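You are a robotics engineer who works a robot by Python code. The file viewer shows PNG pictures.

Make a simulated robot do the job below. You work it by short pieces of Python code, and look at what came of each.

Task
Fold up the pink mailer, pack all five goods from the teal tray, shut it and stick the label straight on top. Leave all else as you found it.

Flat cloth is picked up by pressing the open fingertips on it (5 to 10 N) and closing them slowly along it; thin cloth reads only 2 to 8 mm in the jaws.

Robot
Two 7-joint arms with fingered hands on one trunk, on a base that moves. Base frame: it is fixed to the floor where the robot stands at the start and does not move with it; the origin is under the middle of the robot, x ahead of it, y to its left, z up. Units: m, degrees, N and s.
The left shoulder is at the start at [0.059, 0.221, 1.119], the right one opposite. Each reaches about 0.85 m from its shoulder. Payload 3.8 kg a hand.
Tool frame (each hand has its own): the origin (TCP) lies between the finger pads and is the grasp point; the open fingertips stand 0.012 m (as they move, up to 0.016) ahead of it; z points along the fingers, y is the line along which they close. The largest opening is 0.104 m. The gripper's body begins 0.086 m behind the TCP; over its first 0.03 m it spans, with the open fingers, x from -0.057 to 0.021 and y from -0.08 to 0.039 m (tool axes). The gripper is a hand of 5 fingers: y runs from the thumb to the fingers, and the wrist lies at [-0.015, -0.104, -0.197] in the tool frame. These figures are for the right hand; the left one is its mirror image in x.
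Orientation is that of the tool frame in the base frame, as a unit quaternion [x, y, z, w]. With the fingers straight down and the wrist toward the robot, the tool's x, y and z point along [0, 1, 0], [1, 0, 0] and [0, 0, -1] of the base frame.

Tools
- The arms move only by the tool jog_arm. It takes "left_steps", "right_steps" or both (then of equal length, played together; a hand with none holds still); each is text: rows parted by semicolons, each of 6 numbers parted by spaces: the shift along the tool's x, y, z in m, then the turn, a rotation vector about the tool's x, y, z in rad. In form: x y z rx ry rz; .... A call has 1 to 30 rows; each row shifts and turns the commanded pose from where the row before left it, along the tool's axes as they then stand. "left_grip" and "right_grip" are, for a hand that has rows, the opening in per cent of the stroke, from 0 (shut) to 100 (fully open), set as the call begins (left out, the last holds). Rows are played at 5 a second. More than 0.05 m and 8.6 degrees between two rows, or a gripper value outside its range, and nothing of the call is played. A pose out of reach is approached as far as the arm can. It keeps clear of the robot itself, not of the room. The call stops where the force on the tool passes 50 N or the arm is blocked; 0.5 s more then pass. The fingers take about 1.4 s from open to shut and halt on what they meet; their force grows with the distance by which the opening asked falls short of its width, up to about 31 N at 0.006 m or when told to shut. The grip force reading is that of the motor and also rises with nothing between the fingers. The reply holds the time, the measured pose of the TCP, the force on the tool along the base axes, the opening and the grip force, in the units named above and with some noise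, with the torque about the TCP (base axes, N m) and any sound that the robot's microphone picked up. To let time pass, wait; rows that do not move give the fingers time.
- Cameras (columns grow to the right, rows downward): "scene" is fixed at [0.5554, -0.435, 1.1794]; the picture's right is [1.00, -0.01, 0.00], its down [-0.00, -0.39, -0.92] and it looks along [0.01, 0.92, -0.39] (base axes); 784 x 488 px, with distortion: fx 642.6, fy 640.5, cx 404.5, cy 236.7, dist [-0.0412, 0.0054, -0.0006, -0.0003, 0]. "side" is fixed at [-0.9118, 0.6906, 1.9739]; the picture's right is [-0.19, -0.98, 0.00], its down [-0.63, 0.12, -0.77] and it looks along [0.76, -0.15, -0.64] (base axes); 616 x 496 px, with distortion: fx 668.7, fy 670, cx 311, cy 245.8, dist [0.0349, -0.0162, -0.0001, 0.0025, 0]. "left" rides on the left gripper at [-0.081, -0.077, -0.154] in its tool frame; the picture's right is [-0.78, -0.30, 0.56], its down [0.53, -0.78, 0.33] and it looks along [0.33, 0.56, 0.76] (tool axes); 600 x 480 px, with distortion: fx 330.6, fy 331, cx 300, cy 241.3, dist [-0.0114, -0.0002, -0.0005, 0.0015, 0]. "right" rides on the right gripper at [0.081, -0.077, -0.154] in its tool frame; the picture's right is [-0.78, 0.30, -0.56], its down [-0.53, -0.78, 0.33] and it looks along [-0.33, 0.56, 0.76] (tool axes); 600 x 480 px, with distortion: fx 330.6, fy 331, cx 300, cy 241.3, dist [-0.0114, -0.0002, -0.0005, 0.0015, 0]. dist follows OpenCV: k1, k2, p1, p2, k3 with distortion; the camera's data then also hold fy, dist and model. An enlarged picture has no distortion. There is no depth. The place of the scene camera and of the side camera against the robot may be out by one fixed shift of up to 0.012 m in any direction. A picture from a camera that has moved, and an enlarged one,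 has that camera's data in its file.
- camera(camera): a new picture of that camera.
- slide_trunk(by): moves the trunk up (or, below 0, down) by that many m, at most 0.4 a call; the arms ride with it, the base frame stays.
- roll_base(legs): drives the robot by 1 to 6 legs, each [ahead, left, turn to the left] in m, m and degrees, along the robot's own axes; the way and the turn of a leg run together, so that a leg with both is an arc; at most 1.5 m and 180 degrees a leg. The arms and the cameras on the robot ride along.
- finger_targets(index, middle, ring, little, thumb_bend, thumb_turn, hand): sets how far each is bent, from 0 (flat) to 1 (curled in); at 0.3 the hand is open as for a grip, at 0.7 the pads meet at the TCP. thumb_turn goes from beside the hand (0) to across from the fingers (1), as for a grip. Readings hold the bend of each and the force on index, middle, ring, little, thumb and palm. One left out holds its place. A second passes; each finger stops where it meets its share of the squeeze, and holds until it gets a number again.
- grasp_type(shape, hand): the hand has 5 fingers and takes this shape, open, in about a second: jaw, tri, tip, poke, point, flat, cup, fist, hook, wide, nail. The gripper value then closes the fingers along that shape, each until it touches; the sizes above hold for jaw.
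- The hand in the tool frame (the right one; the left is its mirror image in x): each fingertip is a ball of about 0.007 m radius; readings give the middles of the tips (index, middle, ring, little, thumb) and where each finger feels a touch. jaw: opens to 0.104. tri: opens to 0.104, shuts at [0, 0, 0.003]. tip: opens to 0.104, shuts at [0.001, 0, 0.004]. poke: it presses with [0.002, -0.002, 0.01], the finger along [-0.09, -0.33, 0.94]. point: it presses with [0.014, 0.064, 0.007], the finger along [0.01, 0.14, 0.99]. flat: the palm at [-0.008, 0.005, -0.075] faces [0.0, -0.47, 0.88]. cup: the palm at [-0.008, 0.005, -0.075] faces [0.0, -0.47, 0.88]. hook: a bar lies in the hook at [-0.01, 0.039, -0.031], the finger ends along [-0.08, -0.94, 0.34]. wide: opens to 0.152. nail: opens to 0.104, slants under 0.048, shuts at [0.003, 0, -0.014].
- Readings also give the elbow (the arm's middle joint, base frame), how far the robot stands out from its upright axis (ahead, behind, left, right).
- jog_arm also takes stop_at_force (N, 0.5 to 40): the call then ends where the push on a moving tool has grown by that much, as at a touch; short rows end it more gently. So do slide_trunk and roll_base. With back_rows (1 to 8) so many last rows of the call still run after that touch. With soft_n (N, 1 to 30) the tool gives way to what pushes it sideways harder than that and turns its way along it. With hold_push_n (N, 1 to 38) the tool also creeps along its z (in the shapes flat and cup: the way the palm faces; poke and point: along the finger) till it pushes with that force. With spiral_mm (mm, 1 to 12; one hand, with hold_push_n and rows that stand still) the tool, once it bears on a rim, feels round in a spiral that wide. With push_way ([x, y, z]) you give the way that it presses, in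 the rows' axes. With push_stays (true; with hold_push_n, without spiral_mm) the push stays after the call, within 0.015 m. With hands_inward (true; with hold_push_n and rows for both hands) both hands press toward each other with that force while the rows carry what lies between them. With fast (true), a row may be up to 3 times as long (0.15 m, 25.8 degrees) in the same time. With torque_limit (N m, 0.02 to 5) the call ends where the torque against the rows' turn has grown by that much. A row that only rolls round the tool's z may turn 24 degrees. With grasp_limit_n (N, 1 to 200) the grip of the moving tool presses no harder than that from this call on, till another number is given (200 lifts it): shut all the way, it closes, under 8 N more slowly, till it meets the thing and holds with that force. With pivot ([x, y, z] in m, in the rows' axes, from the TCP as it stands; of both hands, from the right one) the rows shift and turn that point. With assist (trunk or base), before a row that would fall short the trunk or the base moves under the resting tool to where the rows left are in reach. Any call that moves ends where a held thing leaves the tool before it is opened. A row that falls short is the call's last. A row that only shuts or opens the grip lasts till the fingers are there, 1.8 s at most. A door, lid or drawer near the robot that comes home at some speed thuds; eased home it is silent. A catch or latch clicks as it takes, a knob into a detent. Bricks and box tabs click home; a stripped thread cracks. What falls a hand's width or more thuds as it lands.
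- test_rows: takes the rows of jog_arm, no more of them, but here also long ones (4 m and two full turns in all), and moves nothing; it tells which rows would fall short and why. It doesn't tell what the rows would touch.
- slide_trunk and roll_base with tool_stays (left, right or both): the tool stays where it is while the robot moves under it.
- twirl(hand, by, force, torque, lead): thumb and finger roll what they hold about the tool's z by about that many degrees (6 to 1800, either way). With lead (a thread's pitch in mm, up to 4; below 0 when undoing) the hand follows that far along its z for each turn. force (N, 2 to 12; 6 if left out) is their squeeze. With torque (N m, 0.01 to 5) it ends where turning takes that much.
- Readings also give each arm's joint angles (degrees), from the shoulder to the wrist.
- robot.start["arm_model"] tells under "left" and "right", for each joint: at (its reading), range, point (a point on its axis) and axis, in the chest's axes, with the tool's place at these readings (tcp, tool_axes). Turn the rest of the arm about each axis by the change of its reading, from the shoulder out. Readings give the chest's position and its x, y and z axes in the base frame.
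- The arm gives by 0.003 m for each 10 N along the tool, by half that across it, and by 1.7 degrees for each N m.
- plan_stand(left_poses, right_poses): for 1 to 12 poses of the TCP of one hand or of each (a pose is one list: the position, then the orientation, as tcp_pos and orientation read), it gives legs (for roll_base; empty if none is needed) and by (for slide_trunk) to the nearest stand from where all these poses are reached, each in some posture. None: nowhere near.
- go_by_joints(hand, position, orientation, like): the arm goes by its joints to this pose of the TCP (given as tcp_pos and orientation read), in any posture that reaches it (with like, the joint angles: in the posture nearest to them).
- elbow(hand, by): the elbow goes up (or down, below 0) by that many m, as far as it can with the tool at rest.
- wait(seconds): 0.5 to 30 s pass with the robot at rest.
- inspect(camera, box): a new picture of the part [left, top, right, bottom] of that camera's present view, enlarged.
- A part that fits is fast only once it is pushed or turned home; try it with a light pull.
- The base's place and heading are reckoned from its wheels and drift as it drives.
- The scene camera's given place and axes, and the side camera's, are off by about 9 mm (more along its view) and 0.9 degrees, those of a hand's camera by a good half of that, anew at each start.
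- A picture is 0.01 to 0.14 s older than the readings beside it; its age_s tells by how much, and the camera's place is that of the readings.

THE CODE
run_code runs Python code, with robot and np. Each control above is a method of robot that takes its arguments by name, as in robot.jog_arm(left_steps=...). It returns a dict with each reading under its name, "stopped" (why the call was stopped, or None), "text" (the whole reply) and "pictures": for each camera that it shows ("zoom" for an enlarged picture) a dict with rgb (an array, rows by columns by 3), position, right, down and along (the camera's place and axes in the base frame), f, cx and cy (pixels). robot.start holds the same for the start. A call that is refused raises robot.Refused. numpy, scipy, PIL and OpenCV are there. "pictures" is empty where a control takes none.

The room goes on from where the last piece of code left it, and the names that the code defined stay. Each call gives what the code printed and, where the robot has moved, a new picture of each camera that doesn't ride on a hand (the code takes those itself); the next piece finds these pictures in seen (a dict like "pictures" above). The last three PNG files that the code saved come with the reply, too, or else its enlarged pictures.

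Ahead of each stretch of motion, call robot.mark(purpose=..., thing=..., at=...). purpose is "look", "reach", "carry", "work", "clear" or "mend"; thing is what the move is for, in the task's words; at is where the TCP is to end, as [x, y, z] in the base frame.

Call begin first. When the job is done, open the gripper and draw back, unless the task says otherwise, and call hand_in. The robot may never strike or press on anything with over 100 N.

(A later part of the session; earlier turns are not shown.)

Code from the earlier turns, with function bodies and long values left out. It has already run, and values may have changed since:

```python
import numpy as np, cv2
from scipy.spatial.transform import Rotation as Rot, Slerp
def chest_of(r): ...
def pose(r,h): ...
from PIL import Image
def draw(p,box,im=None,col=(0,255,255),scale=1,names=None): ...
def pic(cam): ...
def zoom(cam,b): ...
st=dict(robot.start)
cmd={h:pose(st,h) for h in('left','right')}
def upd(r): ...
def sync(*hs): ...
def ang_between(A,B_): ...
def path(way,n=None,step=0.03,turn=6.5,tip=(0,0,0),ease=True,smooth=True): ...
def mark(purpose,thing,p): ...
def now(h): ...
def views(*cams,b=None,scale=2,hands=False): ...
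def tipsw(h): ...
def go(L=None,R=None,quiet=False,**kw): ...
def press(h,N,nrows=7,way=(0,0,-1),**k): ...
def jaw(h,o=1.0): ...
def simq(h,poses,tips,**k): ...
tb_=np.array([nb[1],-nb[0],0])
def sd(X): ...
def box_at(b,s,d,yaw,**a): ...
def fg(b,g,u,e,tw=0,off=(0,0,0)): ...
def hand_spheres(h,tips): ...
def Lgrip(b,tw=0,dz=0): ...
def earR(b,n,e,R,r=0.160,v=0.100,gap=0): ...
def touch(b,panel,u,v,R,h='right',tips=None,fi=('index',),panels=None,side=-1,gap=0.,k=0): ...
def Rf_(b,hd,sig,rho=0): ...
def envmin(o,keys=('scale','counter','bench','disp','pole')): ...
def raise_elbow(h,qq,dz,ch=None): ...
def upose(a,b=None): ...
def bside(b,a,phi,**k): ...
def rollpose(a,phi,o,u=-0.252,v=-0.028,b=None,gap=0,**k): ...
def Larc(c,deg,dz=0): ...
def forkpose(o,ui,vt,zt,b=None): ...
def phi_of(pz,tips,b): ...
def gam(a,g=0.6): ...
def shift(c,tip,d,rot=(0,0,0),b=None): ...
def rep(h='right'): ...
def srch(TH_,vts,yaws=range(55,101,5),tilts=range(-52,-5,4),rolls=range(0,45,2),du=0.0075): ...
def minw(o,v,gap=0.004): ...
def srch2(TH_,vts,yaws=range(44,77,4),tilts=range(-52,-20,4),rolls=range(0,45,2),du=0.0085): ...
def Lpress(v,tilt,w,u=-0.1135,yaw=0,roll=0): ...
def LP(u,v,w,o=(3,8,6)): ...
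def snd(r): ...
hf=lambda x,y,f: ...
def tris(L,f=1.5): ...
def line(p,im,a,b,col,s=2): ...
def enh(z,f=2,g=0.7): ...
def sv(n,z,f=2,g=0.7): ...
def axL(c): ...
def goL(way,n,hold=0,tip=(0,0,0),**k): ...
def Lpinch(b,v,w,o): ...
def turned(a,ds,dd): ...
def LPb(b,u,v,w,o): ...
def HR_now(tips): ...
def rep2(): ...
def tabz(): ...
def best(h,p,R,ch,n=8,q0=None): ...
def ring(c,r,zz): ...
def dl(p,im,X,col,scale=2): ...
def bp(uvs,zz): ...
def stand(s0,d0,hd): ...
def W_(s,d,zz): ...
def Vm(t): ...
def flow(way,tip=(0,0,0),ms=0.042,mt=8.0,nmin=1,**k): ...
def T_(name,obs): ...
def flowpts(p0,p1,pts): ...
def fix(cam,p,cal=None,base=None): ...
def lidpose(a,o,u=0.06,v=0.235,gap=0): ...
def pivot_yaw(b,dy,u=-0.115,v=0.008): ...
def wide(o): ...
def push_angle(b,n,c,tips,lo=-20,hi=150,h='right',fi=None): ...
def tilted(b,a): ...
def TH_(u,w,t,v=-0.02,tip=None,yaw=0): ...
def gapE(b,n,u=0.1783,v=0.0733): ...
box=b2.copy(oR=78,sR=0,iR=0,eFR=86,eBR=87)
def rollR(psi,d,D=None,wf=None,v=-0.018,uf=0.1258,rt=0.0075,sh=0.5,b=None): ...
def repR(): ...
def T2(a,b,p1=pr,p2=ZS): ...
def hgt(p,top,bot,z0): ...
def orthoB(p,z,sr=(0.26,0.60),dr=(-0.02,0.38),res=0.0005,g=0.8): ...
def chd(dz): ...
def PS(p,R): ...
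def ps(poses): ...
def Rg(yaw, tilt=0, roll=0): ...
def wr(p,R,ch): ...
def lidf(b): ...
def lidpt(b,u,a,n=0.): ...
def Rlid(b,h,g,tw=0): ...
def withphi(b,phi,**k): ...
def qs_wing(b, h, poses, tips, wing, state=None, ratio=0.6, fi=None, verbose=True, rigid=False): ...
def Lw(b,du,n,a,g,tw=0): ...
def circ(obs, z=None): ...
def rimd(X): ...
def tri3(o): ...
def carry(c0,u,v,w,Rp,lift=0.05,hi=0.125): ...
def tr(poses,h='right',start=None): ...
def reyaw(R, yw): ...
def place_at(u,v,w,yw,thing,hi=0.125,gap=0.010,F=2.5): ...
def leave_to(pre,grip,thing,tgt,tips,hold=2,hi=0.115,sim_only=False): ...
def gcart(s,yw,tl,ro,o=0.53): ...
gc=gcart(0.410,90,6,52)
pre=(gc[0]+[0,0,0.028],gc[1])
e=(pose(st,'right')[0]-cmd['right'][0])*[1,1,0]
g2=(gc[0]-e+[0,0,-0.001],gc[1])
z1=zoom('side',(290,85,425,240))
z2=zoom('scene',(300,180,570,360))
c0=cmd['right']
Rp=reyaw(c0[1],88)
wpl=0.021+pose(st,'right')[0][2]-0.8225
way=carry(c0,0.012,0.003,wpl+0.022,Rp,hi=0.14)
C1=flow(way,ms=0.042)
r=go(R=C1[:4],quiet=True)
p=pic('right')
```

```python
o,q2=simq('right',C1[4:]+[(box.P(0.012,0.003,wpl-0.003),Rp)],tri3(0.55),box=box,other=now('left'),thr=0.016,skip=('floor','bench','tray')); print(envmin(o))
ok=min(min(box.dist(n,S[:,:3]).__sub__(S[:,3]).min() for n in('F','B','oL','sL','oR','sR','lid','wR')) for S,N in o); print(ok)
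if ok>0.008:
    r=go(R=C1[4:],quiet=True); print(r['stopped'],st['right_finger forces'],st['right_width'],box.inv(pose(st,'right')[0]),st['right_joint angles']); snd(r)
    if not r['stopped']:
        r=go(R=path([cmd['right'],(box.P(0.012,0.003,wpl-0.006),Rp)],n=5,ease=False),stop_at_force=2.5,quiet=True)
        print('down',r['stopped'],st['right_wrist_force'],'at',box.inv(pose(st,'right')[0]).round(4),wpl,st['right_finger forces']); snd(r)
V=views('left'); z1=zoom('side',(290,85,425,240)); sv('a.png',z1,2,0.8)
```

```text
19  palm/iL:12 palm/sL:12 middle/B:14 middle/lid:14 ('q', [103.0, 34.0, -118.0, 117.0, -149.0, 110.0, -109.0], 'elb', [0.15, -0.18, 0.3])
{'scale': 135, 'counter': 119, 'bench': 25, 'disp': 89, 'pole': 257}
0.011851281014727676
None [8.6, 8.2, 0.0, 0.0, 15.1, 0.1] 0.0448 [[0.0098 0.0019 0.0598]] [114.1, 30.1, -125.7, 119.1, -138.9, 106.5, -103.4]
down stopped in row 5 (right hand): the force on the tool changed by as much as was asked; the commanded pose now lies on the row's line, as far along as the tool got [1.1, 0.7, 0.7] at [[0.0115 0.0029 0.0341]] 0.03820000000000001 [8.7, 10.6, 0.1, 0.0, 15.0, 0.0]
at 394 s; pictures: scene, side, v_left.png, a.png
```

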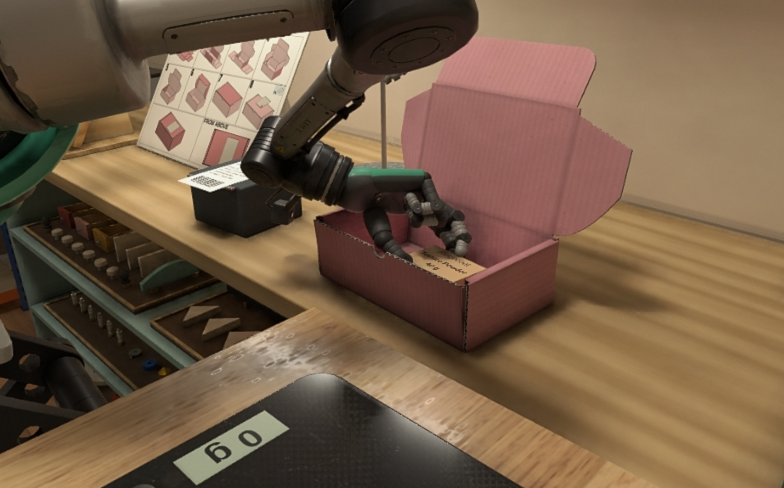

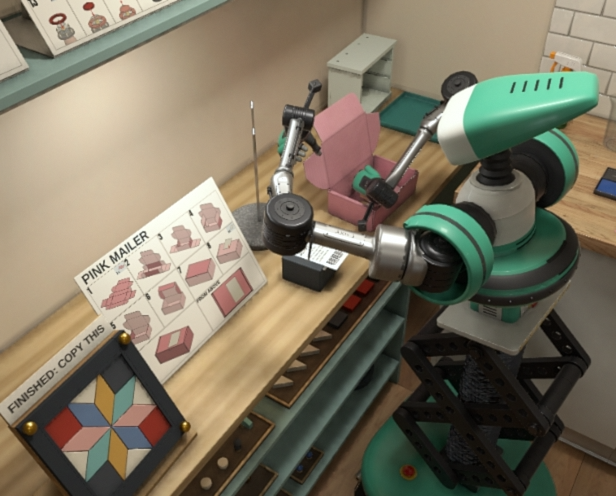

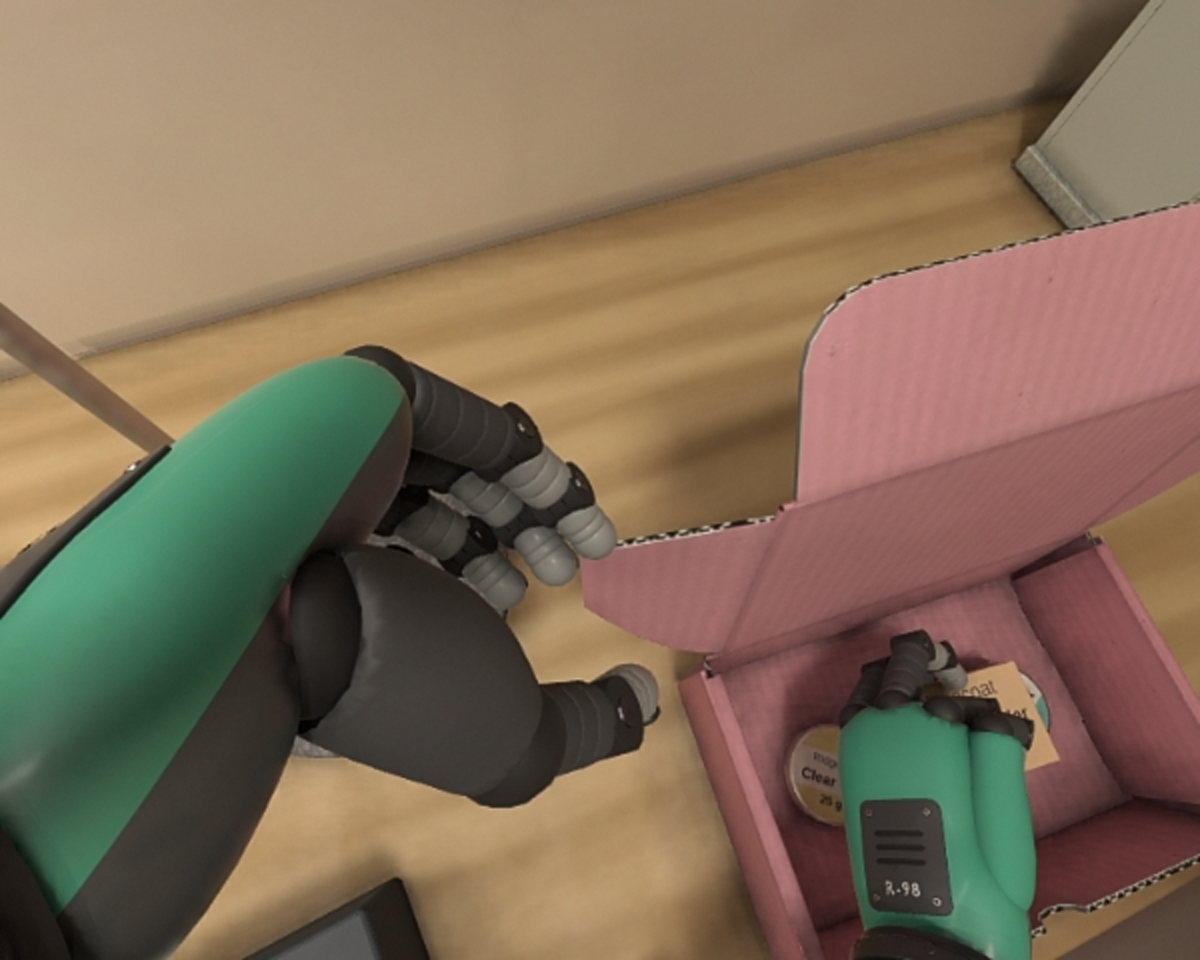

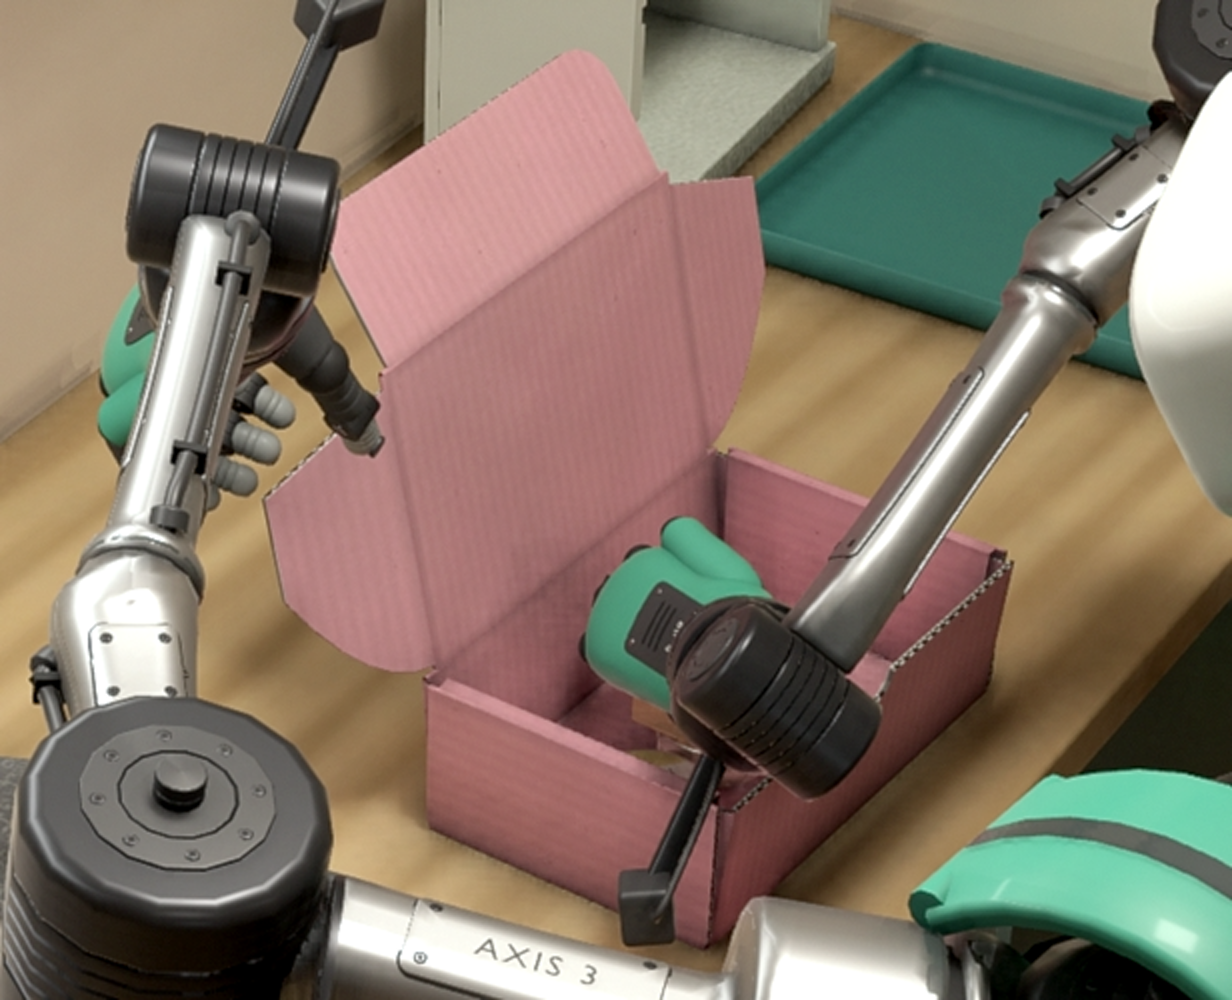

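```python
sync('right')
gr=(W_(0.418,0.140,0.8345),Rg(-4,-1,-8)); print(wr(*gr,chest_of(st)))
pre=(gr[0]+[0,0,0.028],gr[1])
c0=cmd['right']; b0=box.inv(c0[0])[0]; f=lambda t:Slerp([0,1],Rot.from_matrix([c0[1],pre[1]]))(t).as_matrix()
way=[c0,(box.P(b0[0],b0[1],0.075),c0[1]),(box.P(b0[0]+0.03,b0[1]-0.01,0.118),f(0.08)),(box.P(0.20,-0.02,0.125),f(0.5)),(pre[0]+[0,0,0.035]-0.02*tb_,f(0.95)),pre]
W=flow(way,ms=0.045); print(len(W))
o,qq=simq('right',W,tri3(0.64),box=box,other=now('left'),thr=0.014,skip=('floor','bench')); print(envmin(o),tr(W))
```

```text
0.600463217477288
21
   20   ('q', [106.0, 62.0, -119.0, 45.0, -106.0, 58.0, -98.0], 'elb', [0.25, -0.27, 0.3])
{'scale': 139, 'counter': 142, 'bench': 27, 'disp': 89, 'pole': 256} OK
at 394 s; pictures: scene, side
```

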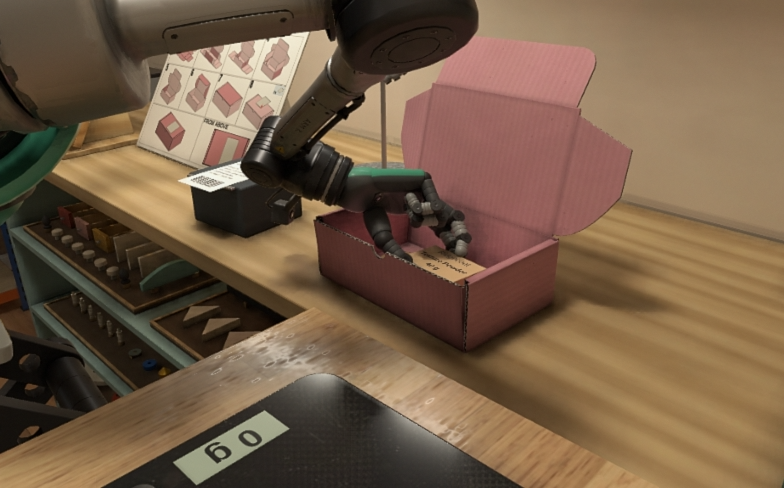

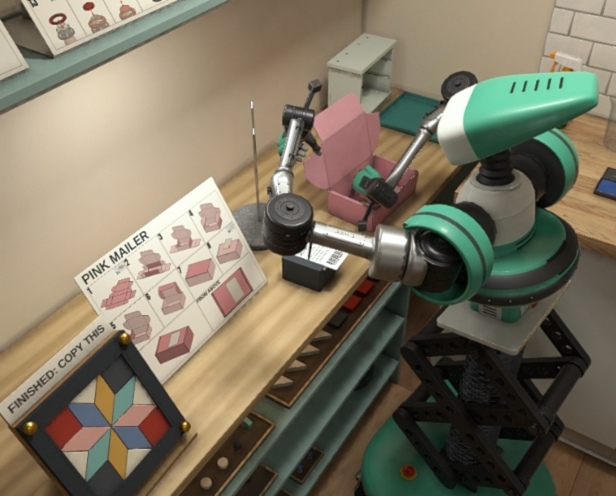

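```python
mark('reach','brush',gr[0])
r=go(R=[c0]*3+W[:5],right_grip=63,quiet=True); print(r['stopped']); snd(r)
if not r['stopped']:
    r=go(R=W[5:],right_grip=34,quiet=True); print(r['stopped'],((pose(st,'right')[0]-pre[0])*1000).round(1),np.array(st['right_fingertips']))
p=pic('right'); sv('c.png',p,2,0.8); Image.fromarray(orthoB(p,0.831,sr=(0.35,0.5),dr=(0.03,0.2),res=0.00025)).save('b.png')
sv('a.png',pic('left'),2,0.8)
```

```text
None
None [-0.  -1.6 -0.8] [[ 0.0085  0.0244  0.0049]
 [-0.0092  0.0254  0.0039]
 [-0.0253 -0.0075 -0.0549]
 [-0.037  -0.0078 -0.0614]
 [-0.0002 -0.0257  0.0032]]
at 401 s; pictures: scene, side, c.png, b.png, a.png
```

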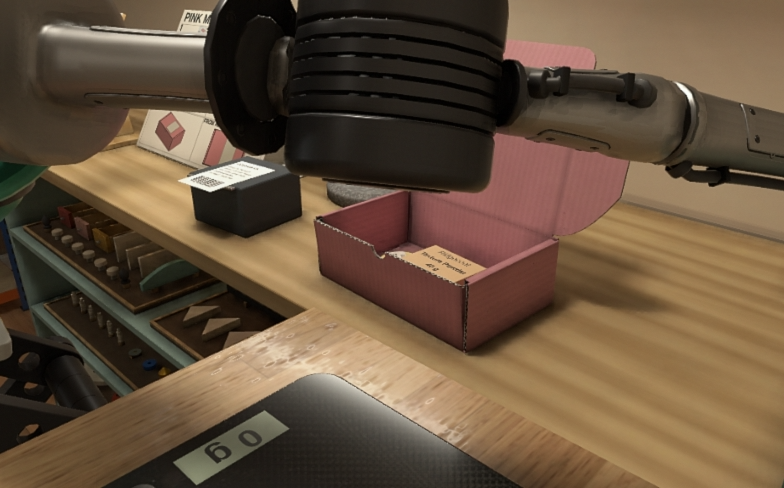

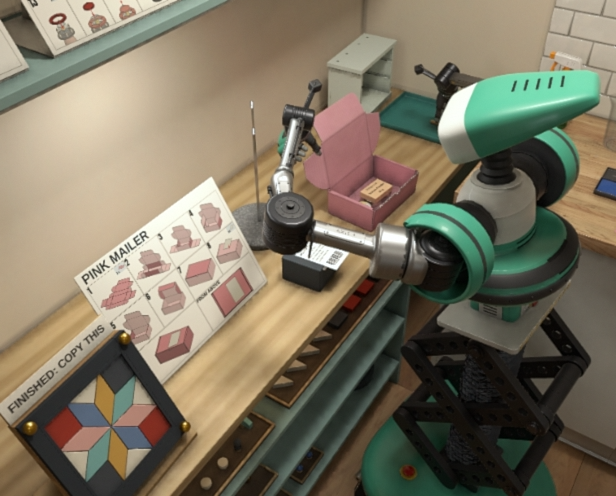

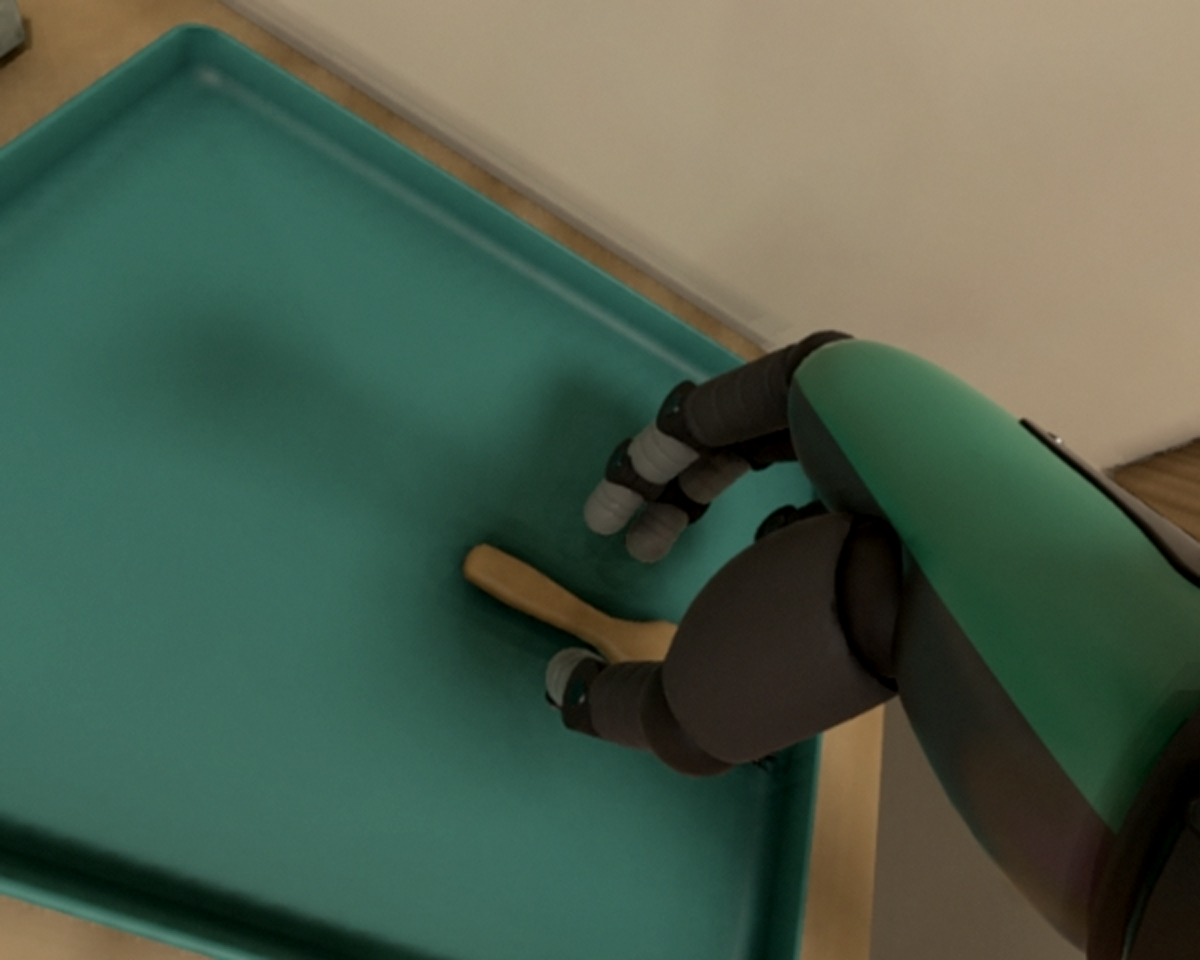

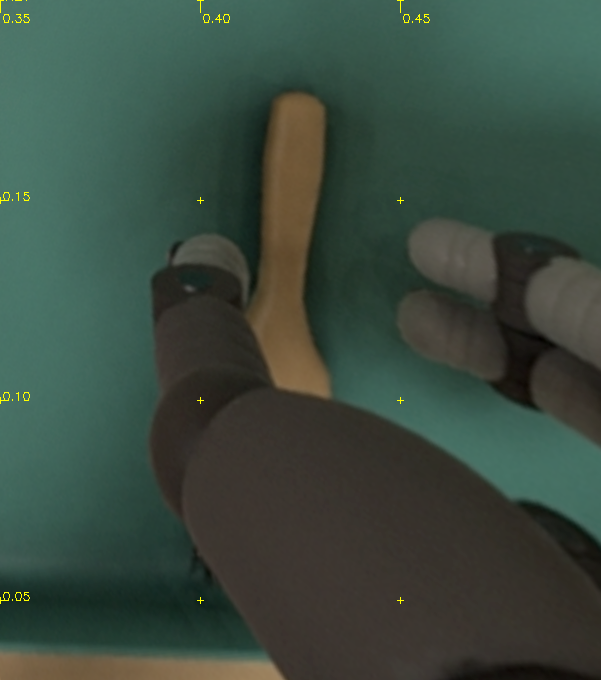

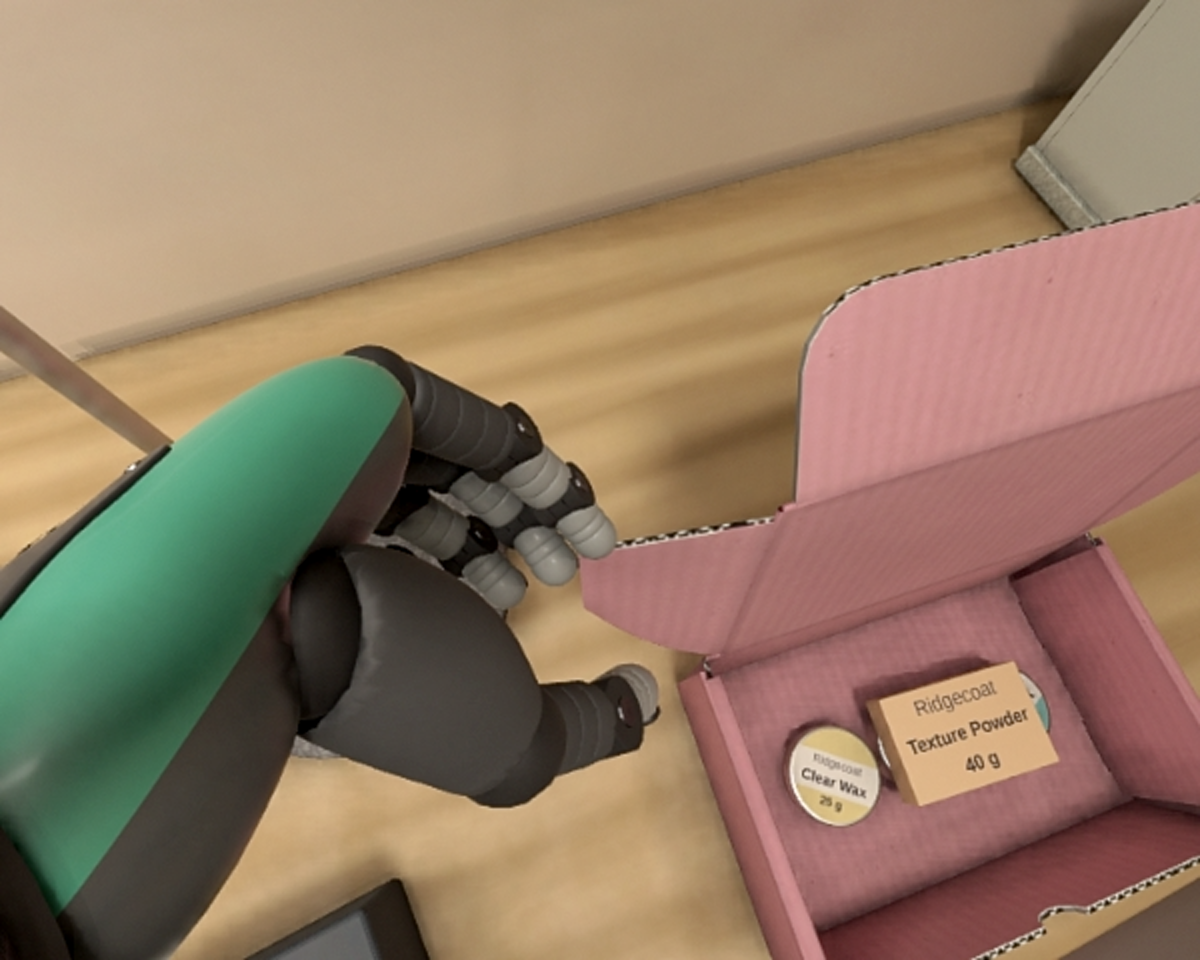

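```python
e=(pose(st,'right')[0]-cmd['right'][0])*[1,1,0]
g2=(W_(0.4205,0.142,0.831)-e,Rg(-4,-1.5,-6))
r=go(R=path([cmd['right'],g2],n=5,ease=False),stop_at_force=2.5,quiet=True)
print(r['stopped'],st['right_wrist_force'],st['right_finger forces'],tipsw('right')[:,2].round(4),sd(tipsw('right'))[[0,1,4]],r.get('right_touch'))
r=go(R=[cmd['right']]*5,right_grip=0,grasp_limit_n=12,quiet=True); print(r['stopped'],st['right_finger forces'],st['right_width'],tipsw('right')[:,2].round(4),sd(tipsw('right'))[[0,1,4]],r.get('right_touch'),st['right_wrist_force'])
z=zoom('right',(210,220,370,380)); sv('c.png',z,2,0.7)
```

```text
stopped in row 5 (right hand): the force on the tool changed by as much as was asked; the commanded pose now lies on the row's line, as far along as the tool got [0.0, 0.2, 0.1] [0.0, 0.3, 0.0, 0.0, 0.1, 0.0] [0.8342 0.8333 0.8907 0.8959 0.836 ] [[0.444  0.1497]
 [0.4438 0.132 ]
 [0.3935 0.1444]] [None, [-0.0126, 0.0226, 0.0119], None, None, None]
None [1.1, 3.2, 0.1, 0.0, 4.4, 0.1] 0.0046 [0.8374 0.8347 0.8954 0.8999 0.8354] [[0.4277 0.1494]
 [0.4268 0.134 ]
 [0.4097 0.1431]] [[0.0076, 0.005, 0.0071], [-0.0094, 0.0052, 0.0074], None, None, [-0.0004, -0.0035, 0.0064]] [0.6, -0.1, 2.5]
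at 405 s; pictures: scene, side, c.png
```

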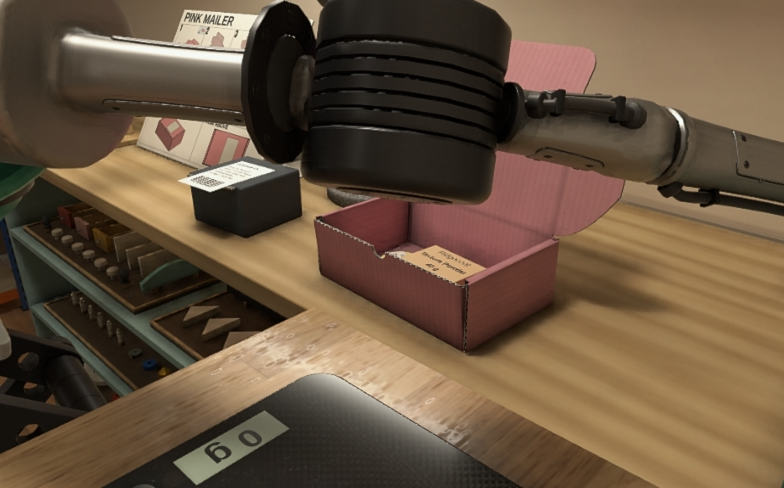

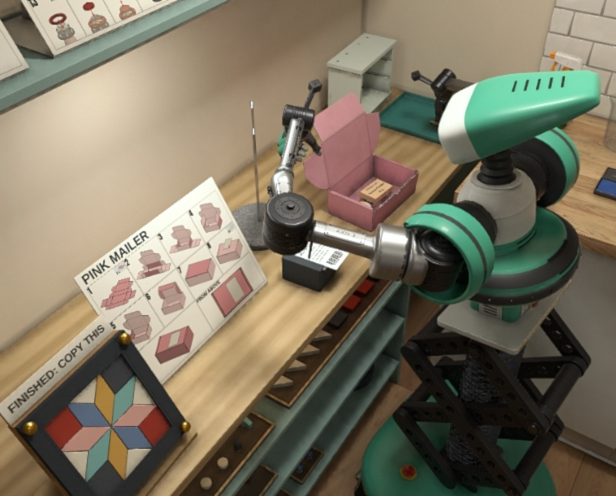

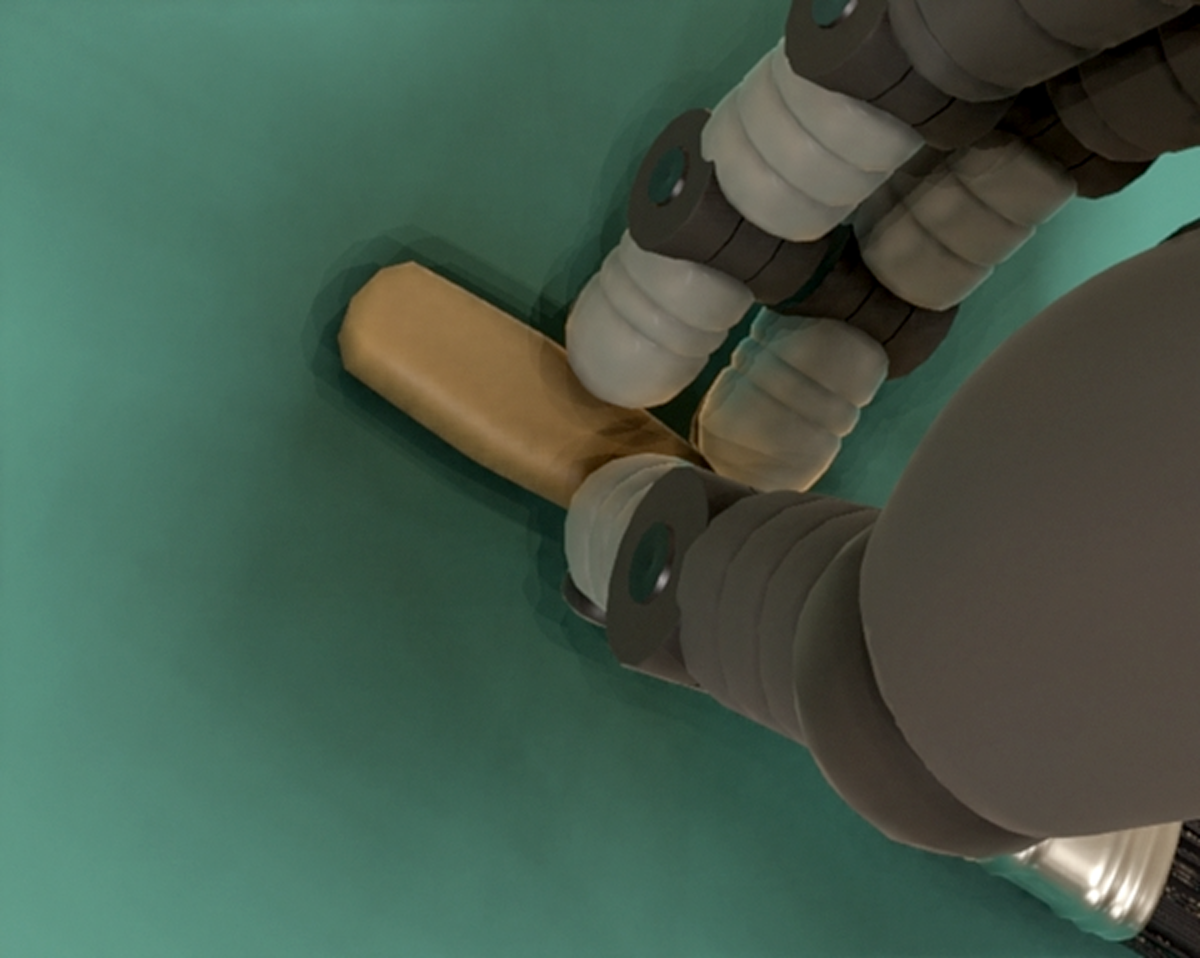

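```python
p,R=pose(st,'right')
mark('mend','brush',p)
g3=(cmd['right'][0]+[0,0,-0.0015],Rg(-4,0.5,-1)); print(wr(*g3,chest_of(st)))
r=go(R=[(cmd['right'][0]+[0,0,0.0005],cmd['right'][1]),g3],right_grip=20,quiet=True)
r=press('right',4.5,nrows=3,quiet=True); print(st['right_wrist_force'],st['right_finger forces'],tipsw('right')[:,2].round(4),r.get('right_touch'))
r=press('right',4.5,nrows=4,quiet=True,right_grip=0,grasp_limit_n=12); print(r['stopped'],st['right_finger forces'],st['right_width'],tipsw('right')[:,2].round(4),sd(tipsw('right'))[[0,1,4]],r.get('right_touch'),np.array(st['right_fingertips'])[[0,1,4]],st['right_wrist_force'])
z=zoom('right',(210,220,370,380)); sv('c.png',z,2,0.7)
```

```text
0.6169074631327355
[-0.4, 0.3, 4.5] [0.1, 0.9, 0.1, 0.1, 3.1, 0.0] [0.8321 0.8315 0.8892 0.8963 0.8325] [None, [-0.0128, 0.0163, 0.0127], None, None, [0.0035, -0.021, 0.0115]]
None [5.1, 5.0, 0.0, 0.1, 11.7, 0.0] 0.0045 [0.8328 0.8329 0.8945 0.9    0.8339] [[0.4261 0.1507]
 [0.4241 0.1331]
 [0.404  0.1436]] [[0.0088, 0.0049, 0.0062], [-0.0088, 0.003, 0.0048], None, None, [0.0011, -0.0086, 0.0059]] [[ 0.0085  0.0088  0.0043]
 [-0.0092  0.0081  0.0038]
 [-0.0002 -0.0127  0.003 ]] [0.2, 1.1, 4.9]
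at 409 s; pictures: scene, side, c.png
```

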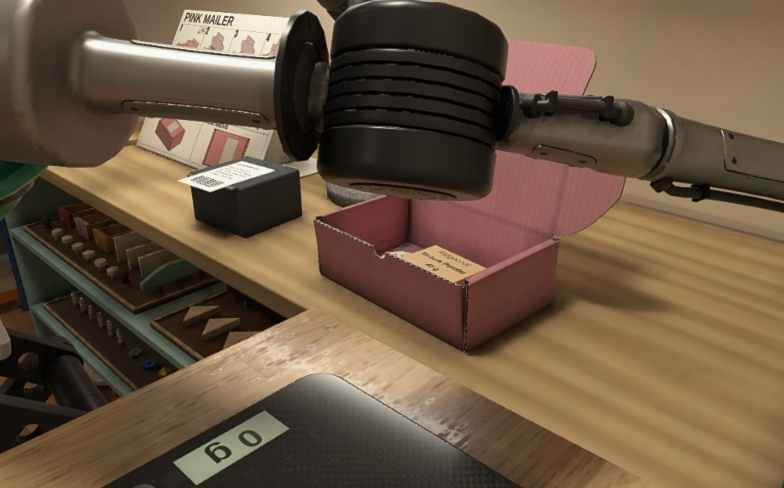

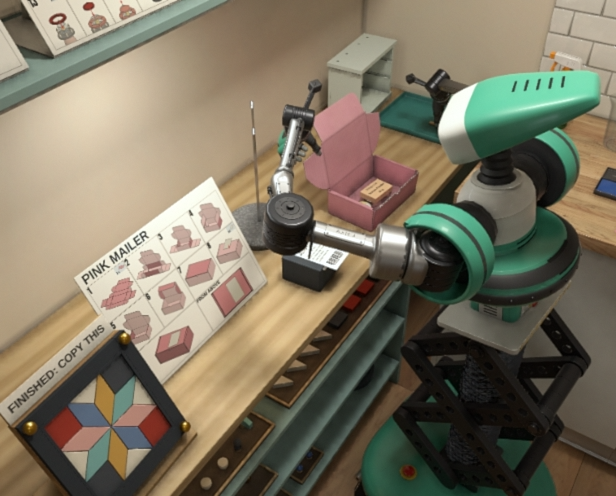

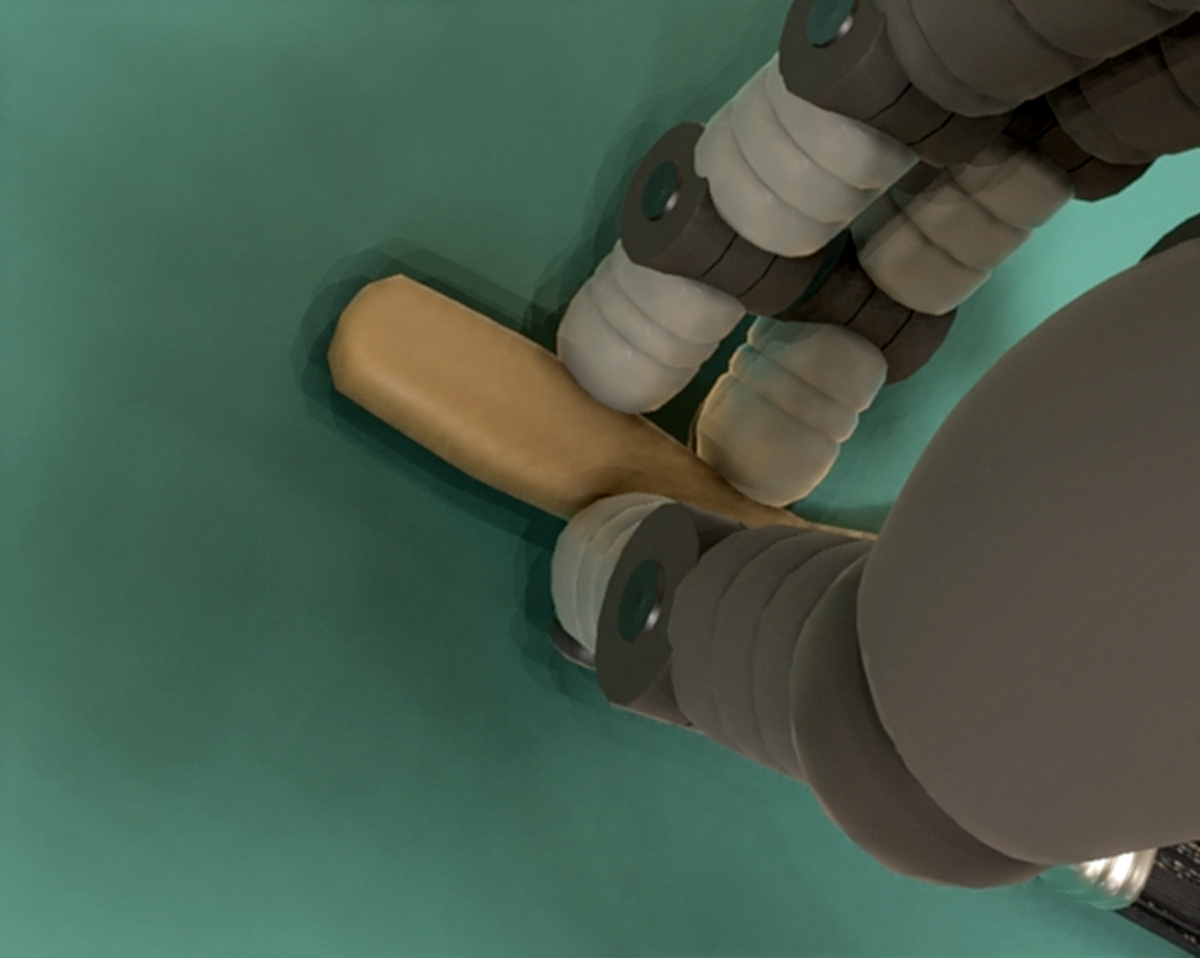

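```python
c0=cmd['right']; z0=pose(st,'right')[0][2]-0.8235
Rp=reyaw(c0[1],90); wb=0.039+z0
mark('carry','brush',box.P(-0.008,0.003,wb))
r=go(R=[(c0[0]+[0,0,z]-tb_*z*0.15,c0[1]) for z in(0.004,0.012,0.024)],quiet=True)
print(r['stopped'],st['right_finger forces'],st['right_width'],r.get('right_touch'))
z=zoom('right',(210,220,410,420)); sv('c.png',z,2,0.7)
way=carry(cmd['right'],-0.008,0.003,wb+0.015,Rp,lift=0.04,hi=0.125); del way[1]
C1=flow(way,ms=0.042); o,q2=simq('right',C1+[(box.P(-0.008,0.003,wb-0.003),Rp)],tri3(0.1),box=box,other=now('left'),thr=0.016,skip=('floor','bench','tray')); print(envmin(o),tr(C1[:30]))
```

```text
stopped in row 3 (right hand): the held thing left the tool; the commanded pose is now the measured one [0.0, 0.0, 0.0, 0.0, 0.1, 0.0] 0.0 None
   21   ('q', [114.0, 66.0, -116.0, 127.0, -130.0, 59.0, -107.0], 'elb', [0.26, -0.3, 0.32])
{'scale': 140, 'counter': 156, 'bench': 40, 'disp': 210, 'pole': 294} OK
at 411 s; pictures: scene, side, c.png
```

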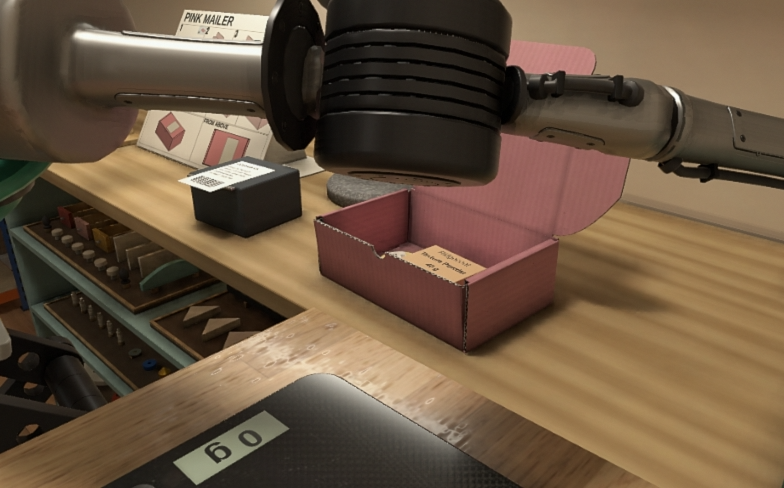

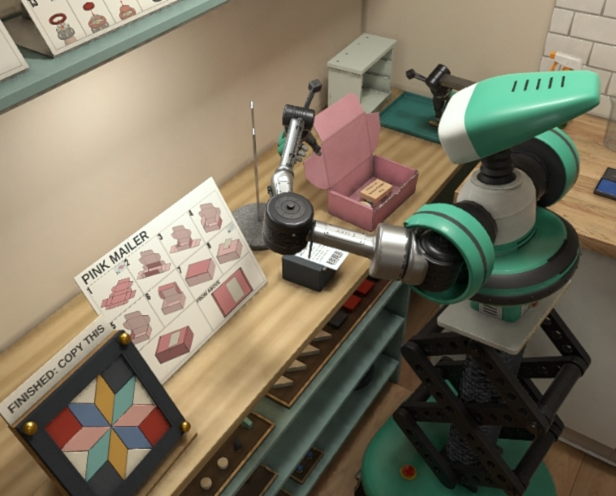

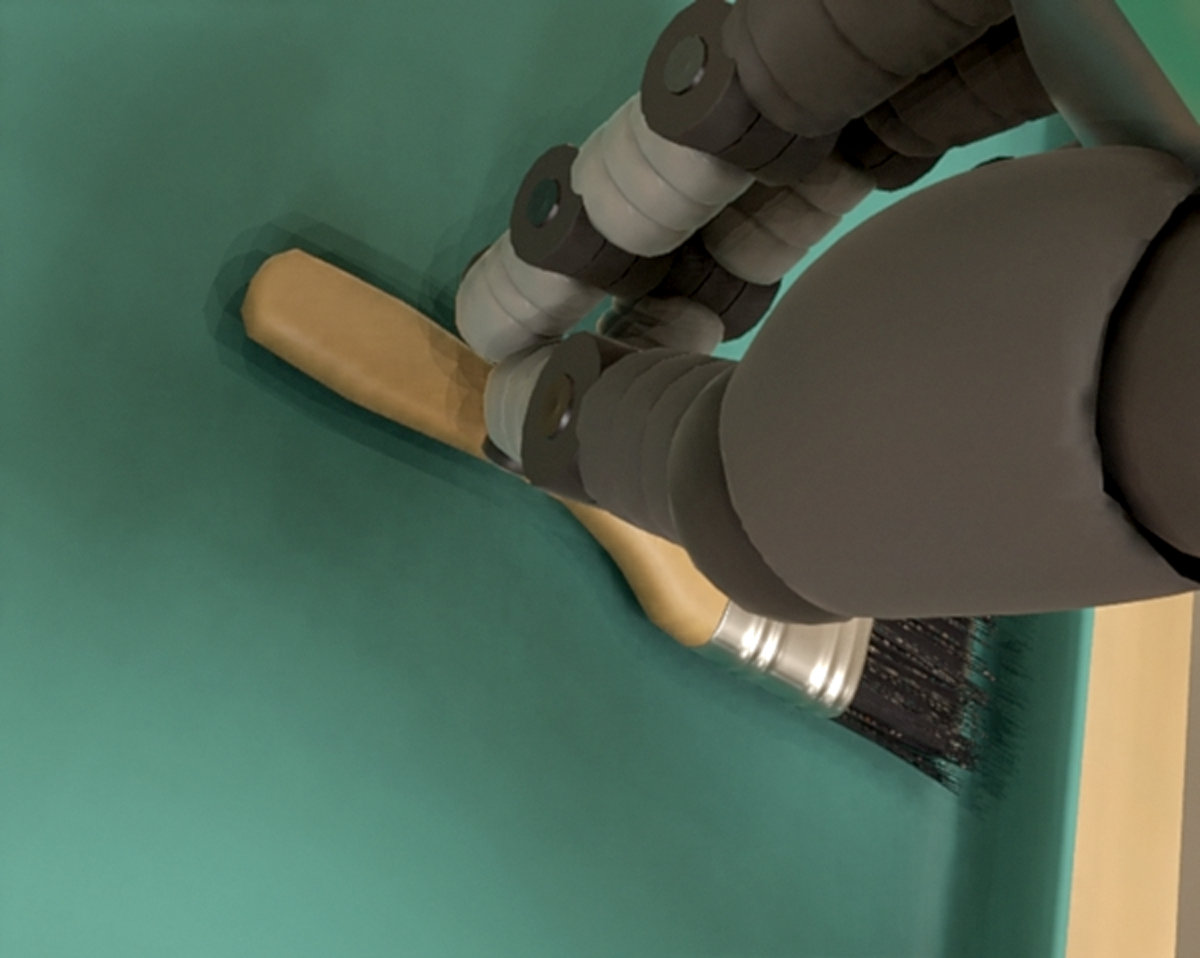

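```python
sync('right'); print(pose(st,'right')[0])
p=pic('right'); Image.fromarray(orthoB(z,0.833,sr=(0.35,0.5),dr=(0.03,0.2),res=0.00025)).save('b.png')
mark('mend','brush',W_(0.413,0.098,0.83))
if pose(st,'right')[0][2]>0.845:
    r=upd(robot.grasp_type(shape='nail',hand='right')); print(np.array(st['right_fingertips']),st['right_width'])
    c=(W_(0.413,0.099,0.850),Rg(-4,0,0)); print(wr(*c,chest_of(st)))
    r=go(R=path([cmd['right'],c],n=5),right_grip=38,quiet=True); print(np.array(st['right_fingertips']),st['right_width'],tipsw('right')[:,2].round(4),sd(tipsw('right')))
    p=pic('right'); sv('c.png',p,2,0.7); Image.fromarray(orthoB(p,0.833,sr=(0.35,0.5),dr=(0.03,0.2),res=0.00025)).save('a.png')
```

```text
[ 0.9718 -0.1032  0.8536]
[[ 0.0013  0.0563  0.003 ]
 [-0.0095 -0.0038 -0.0456]
 [-0.0241 -0.007  -0.0586]
 [-0.038  -0.007  -0.0644]
 [-0.0001 -0.0544  0.0032]] 0.0967
0.5840491699406251
[[ 0.0012  0.0258 -0.014 ]
 [-0.0092 -0.0044 -0.0472]
 [-0.0247 -0.0072 -0.0561]
 [-0.0363 -0.0088 -0.0624]
 [ 0.0006 -0.0269 -0.0154]] 0.0397 [0.8637 0.8967 0.9055 0.9118 0.8649] [[0.4391 0.0982]
 [0.4081 0.0898]
 [0.4042 0.0745]
 [0.4018 0.063 ]
 [0.3864 0.1013]]
at 413 s; pictures: scene, side, b.png, c.png, a.png
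```

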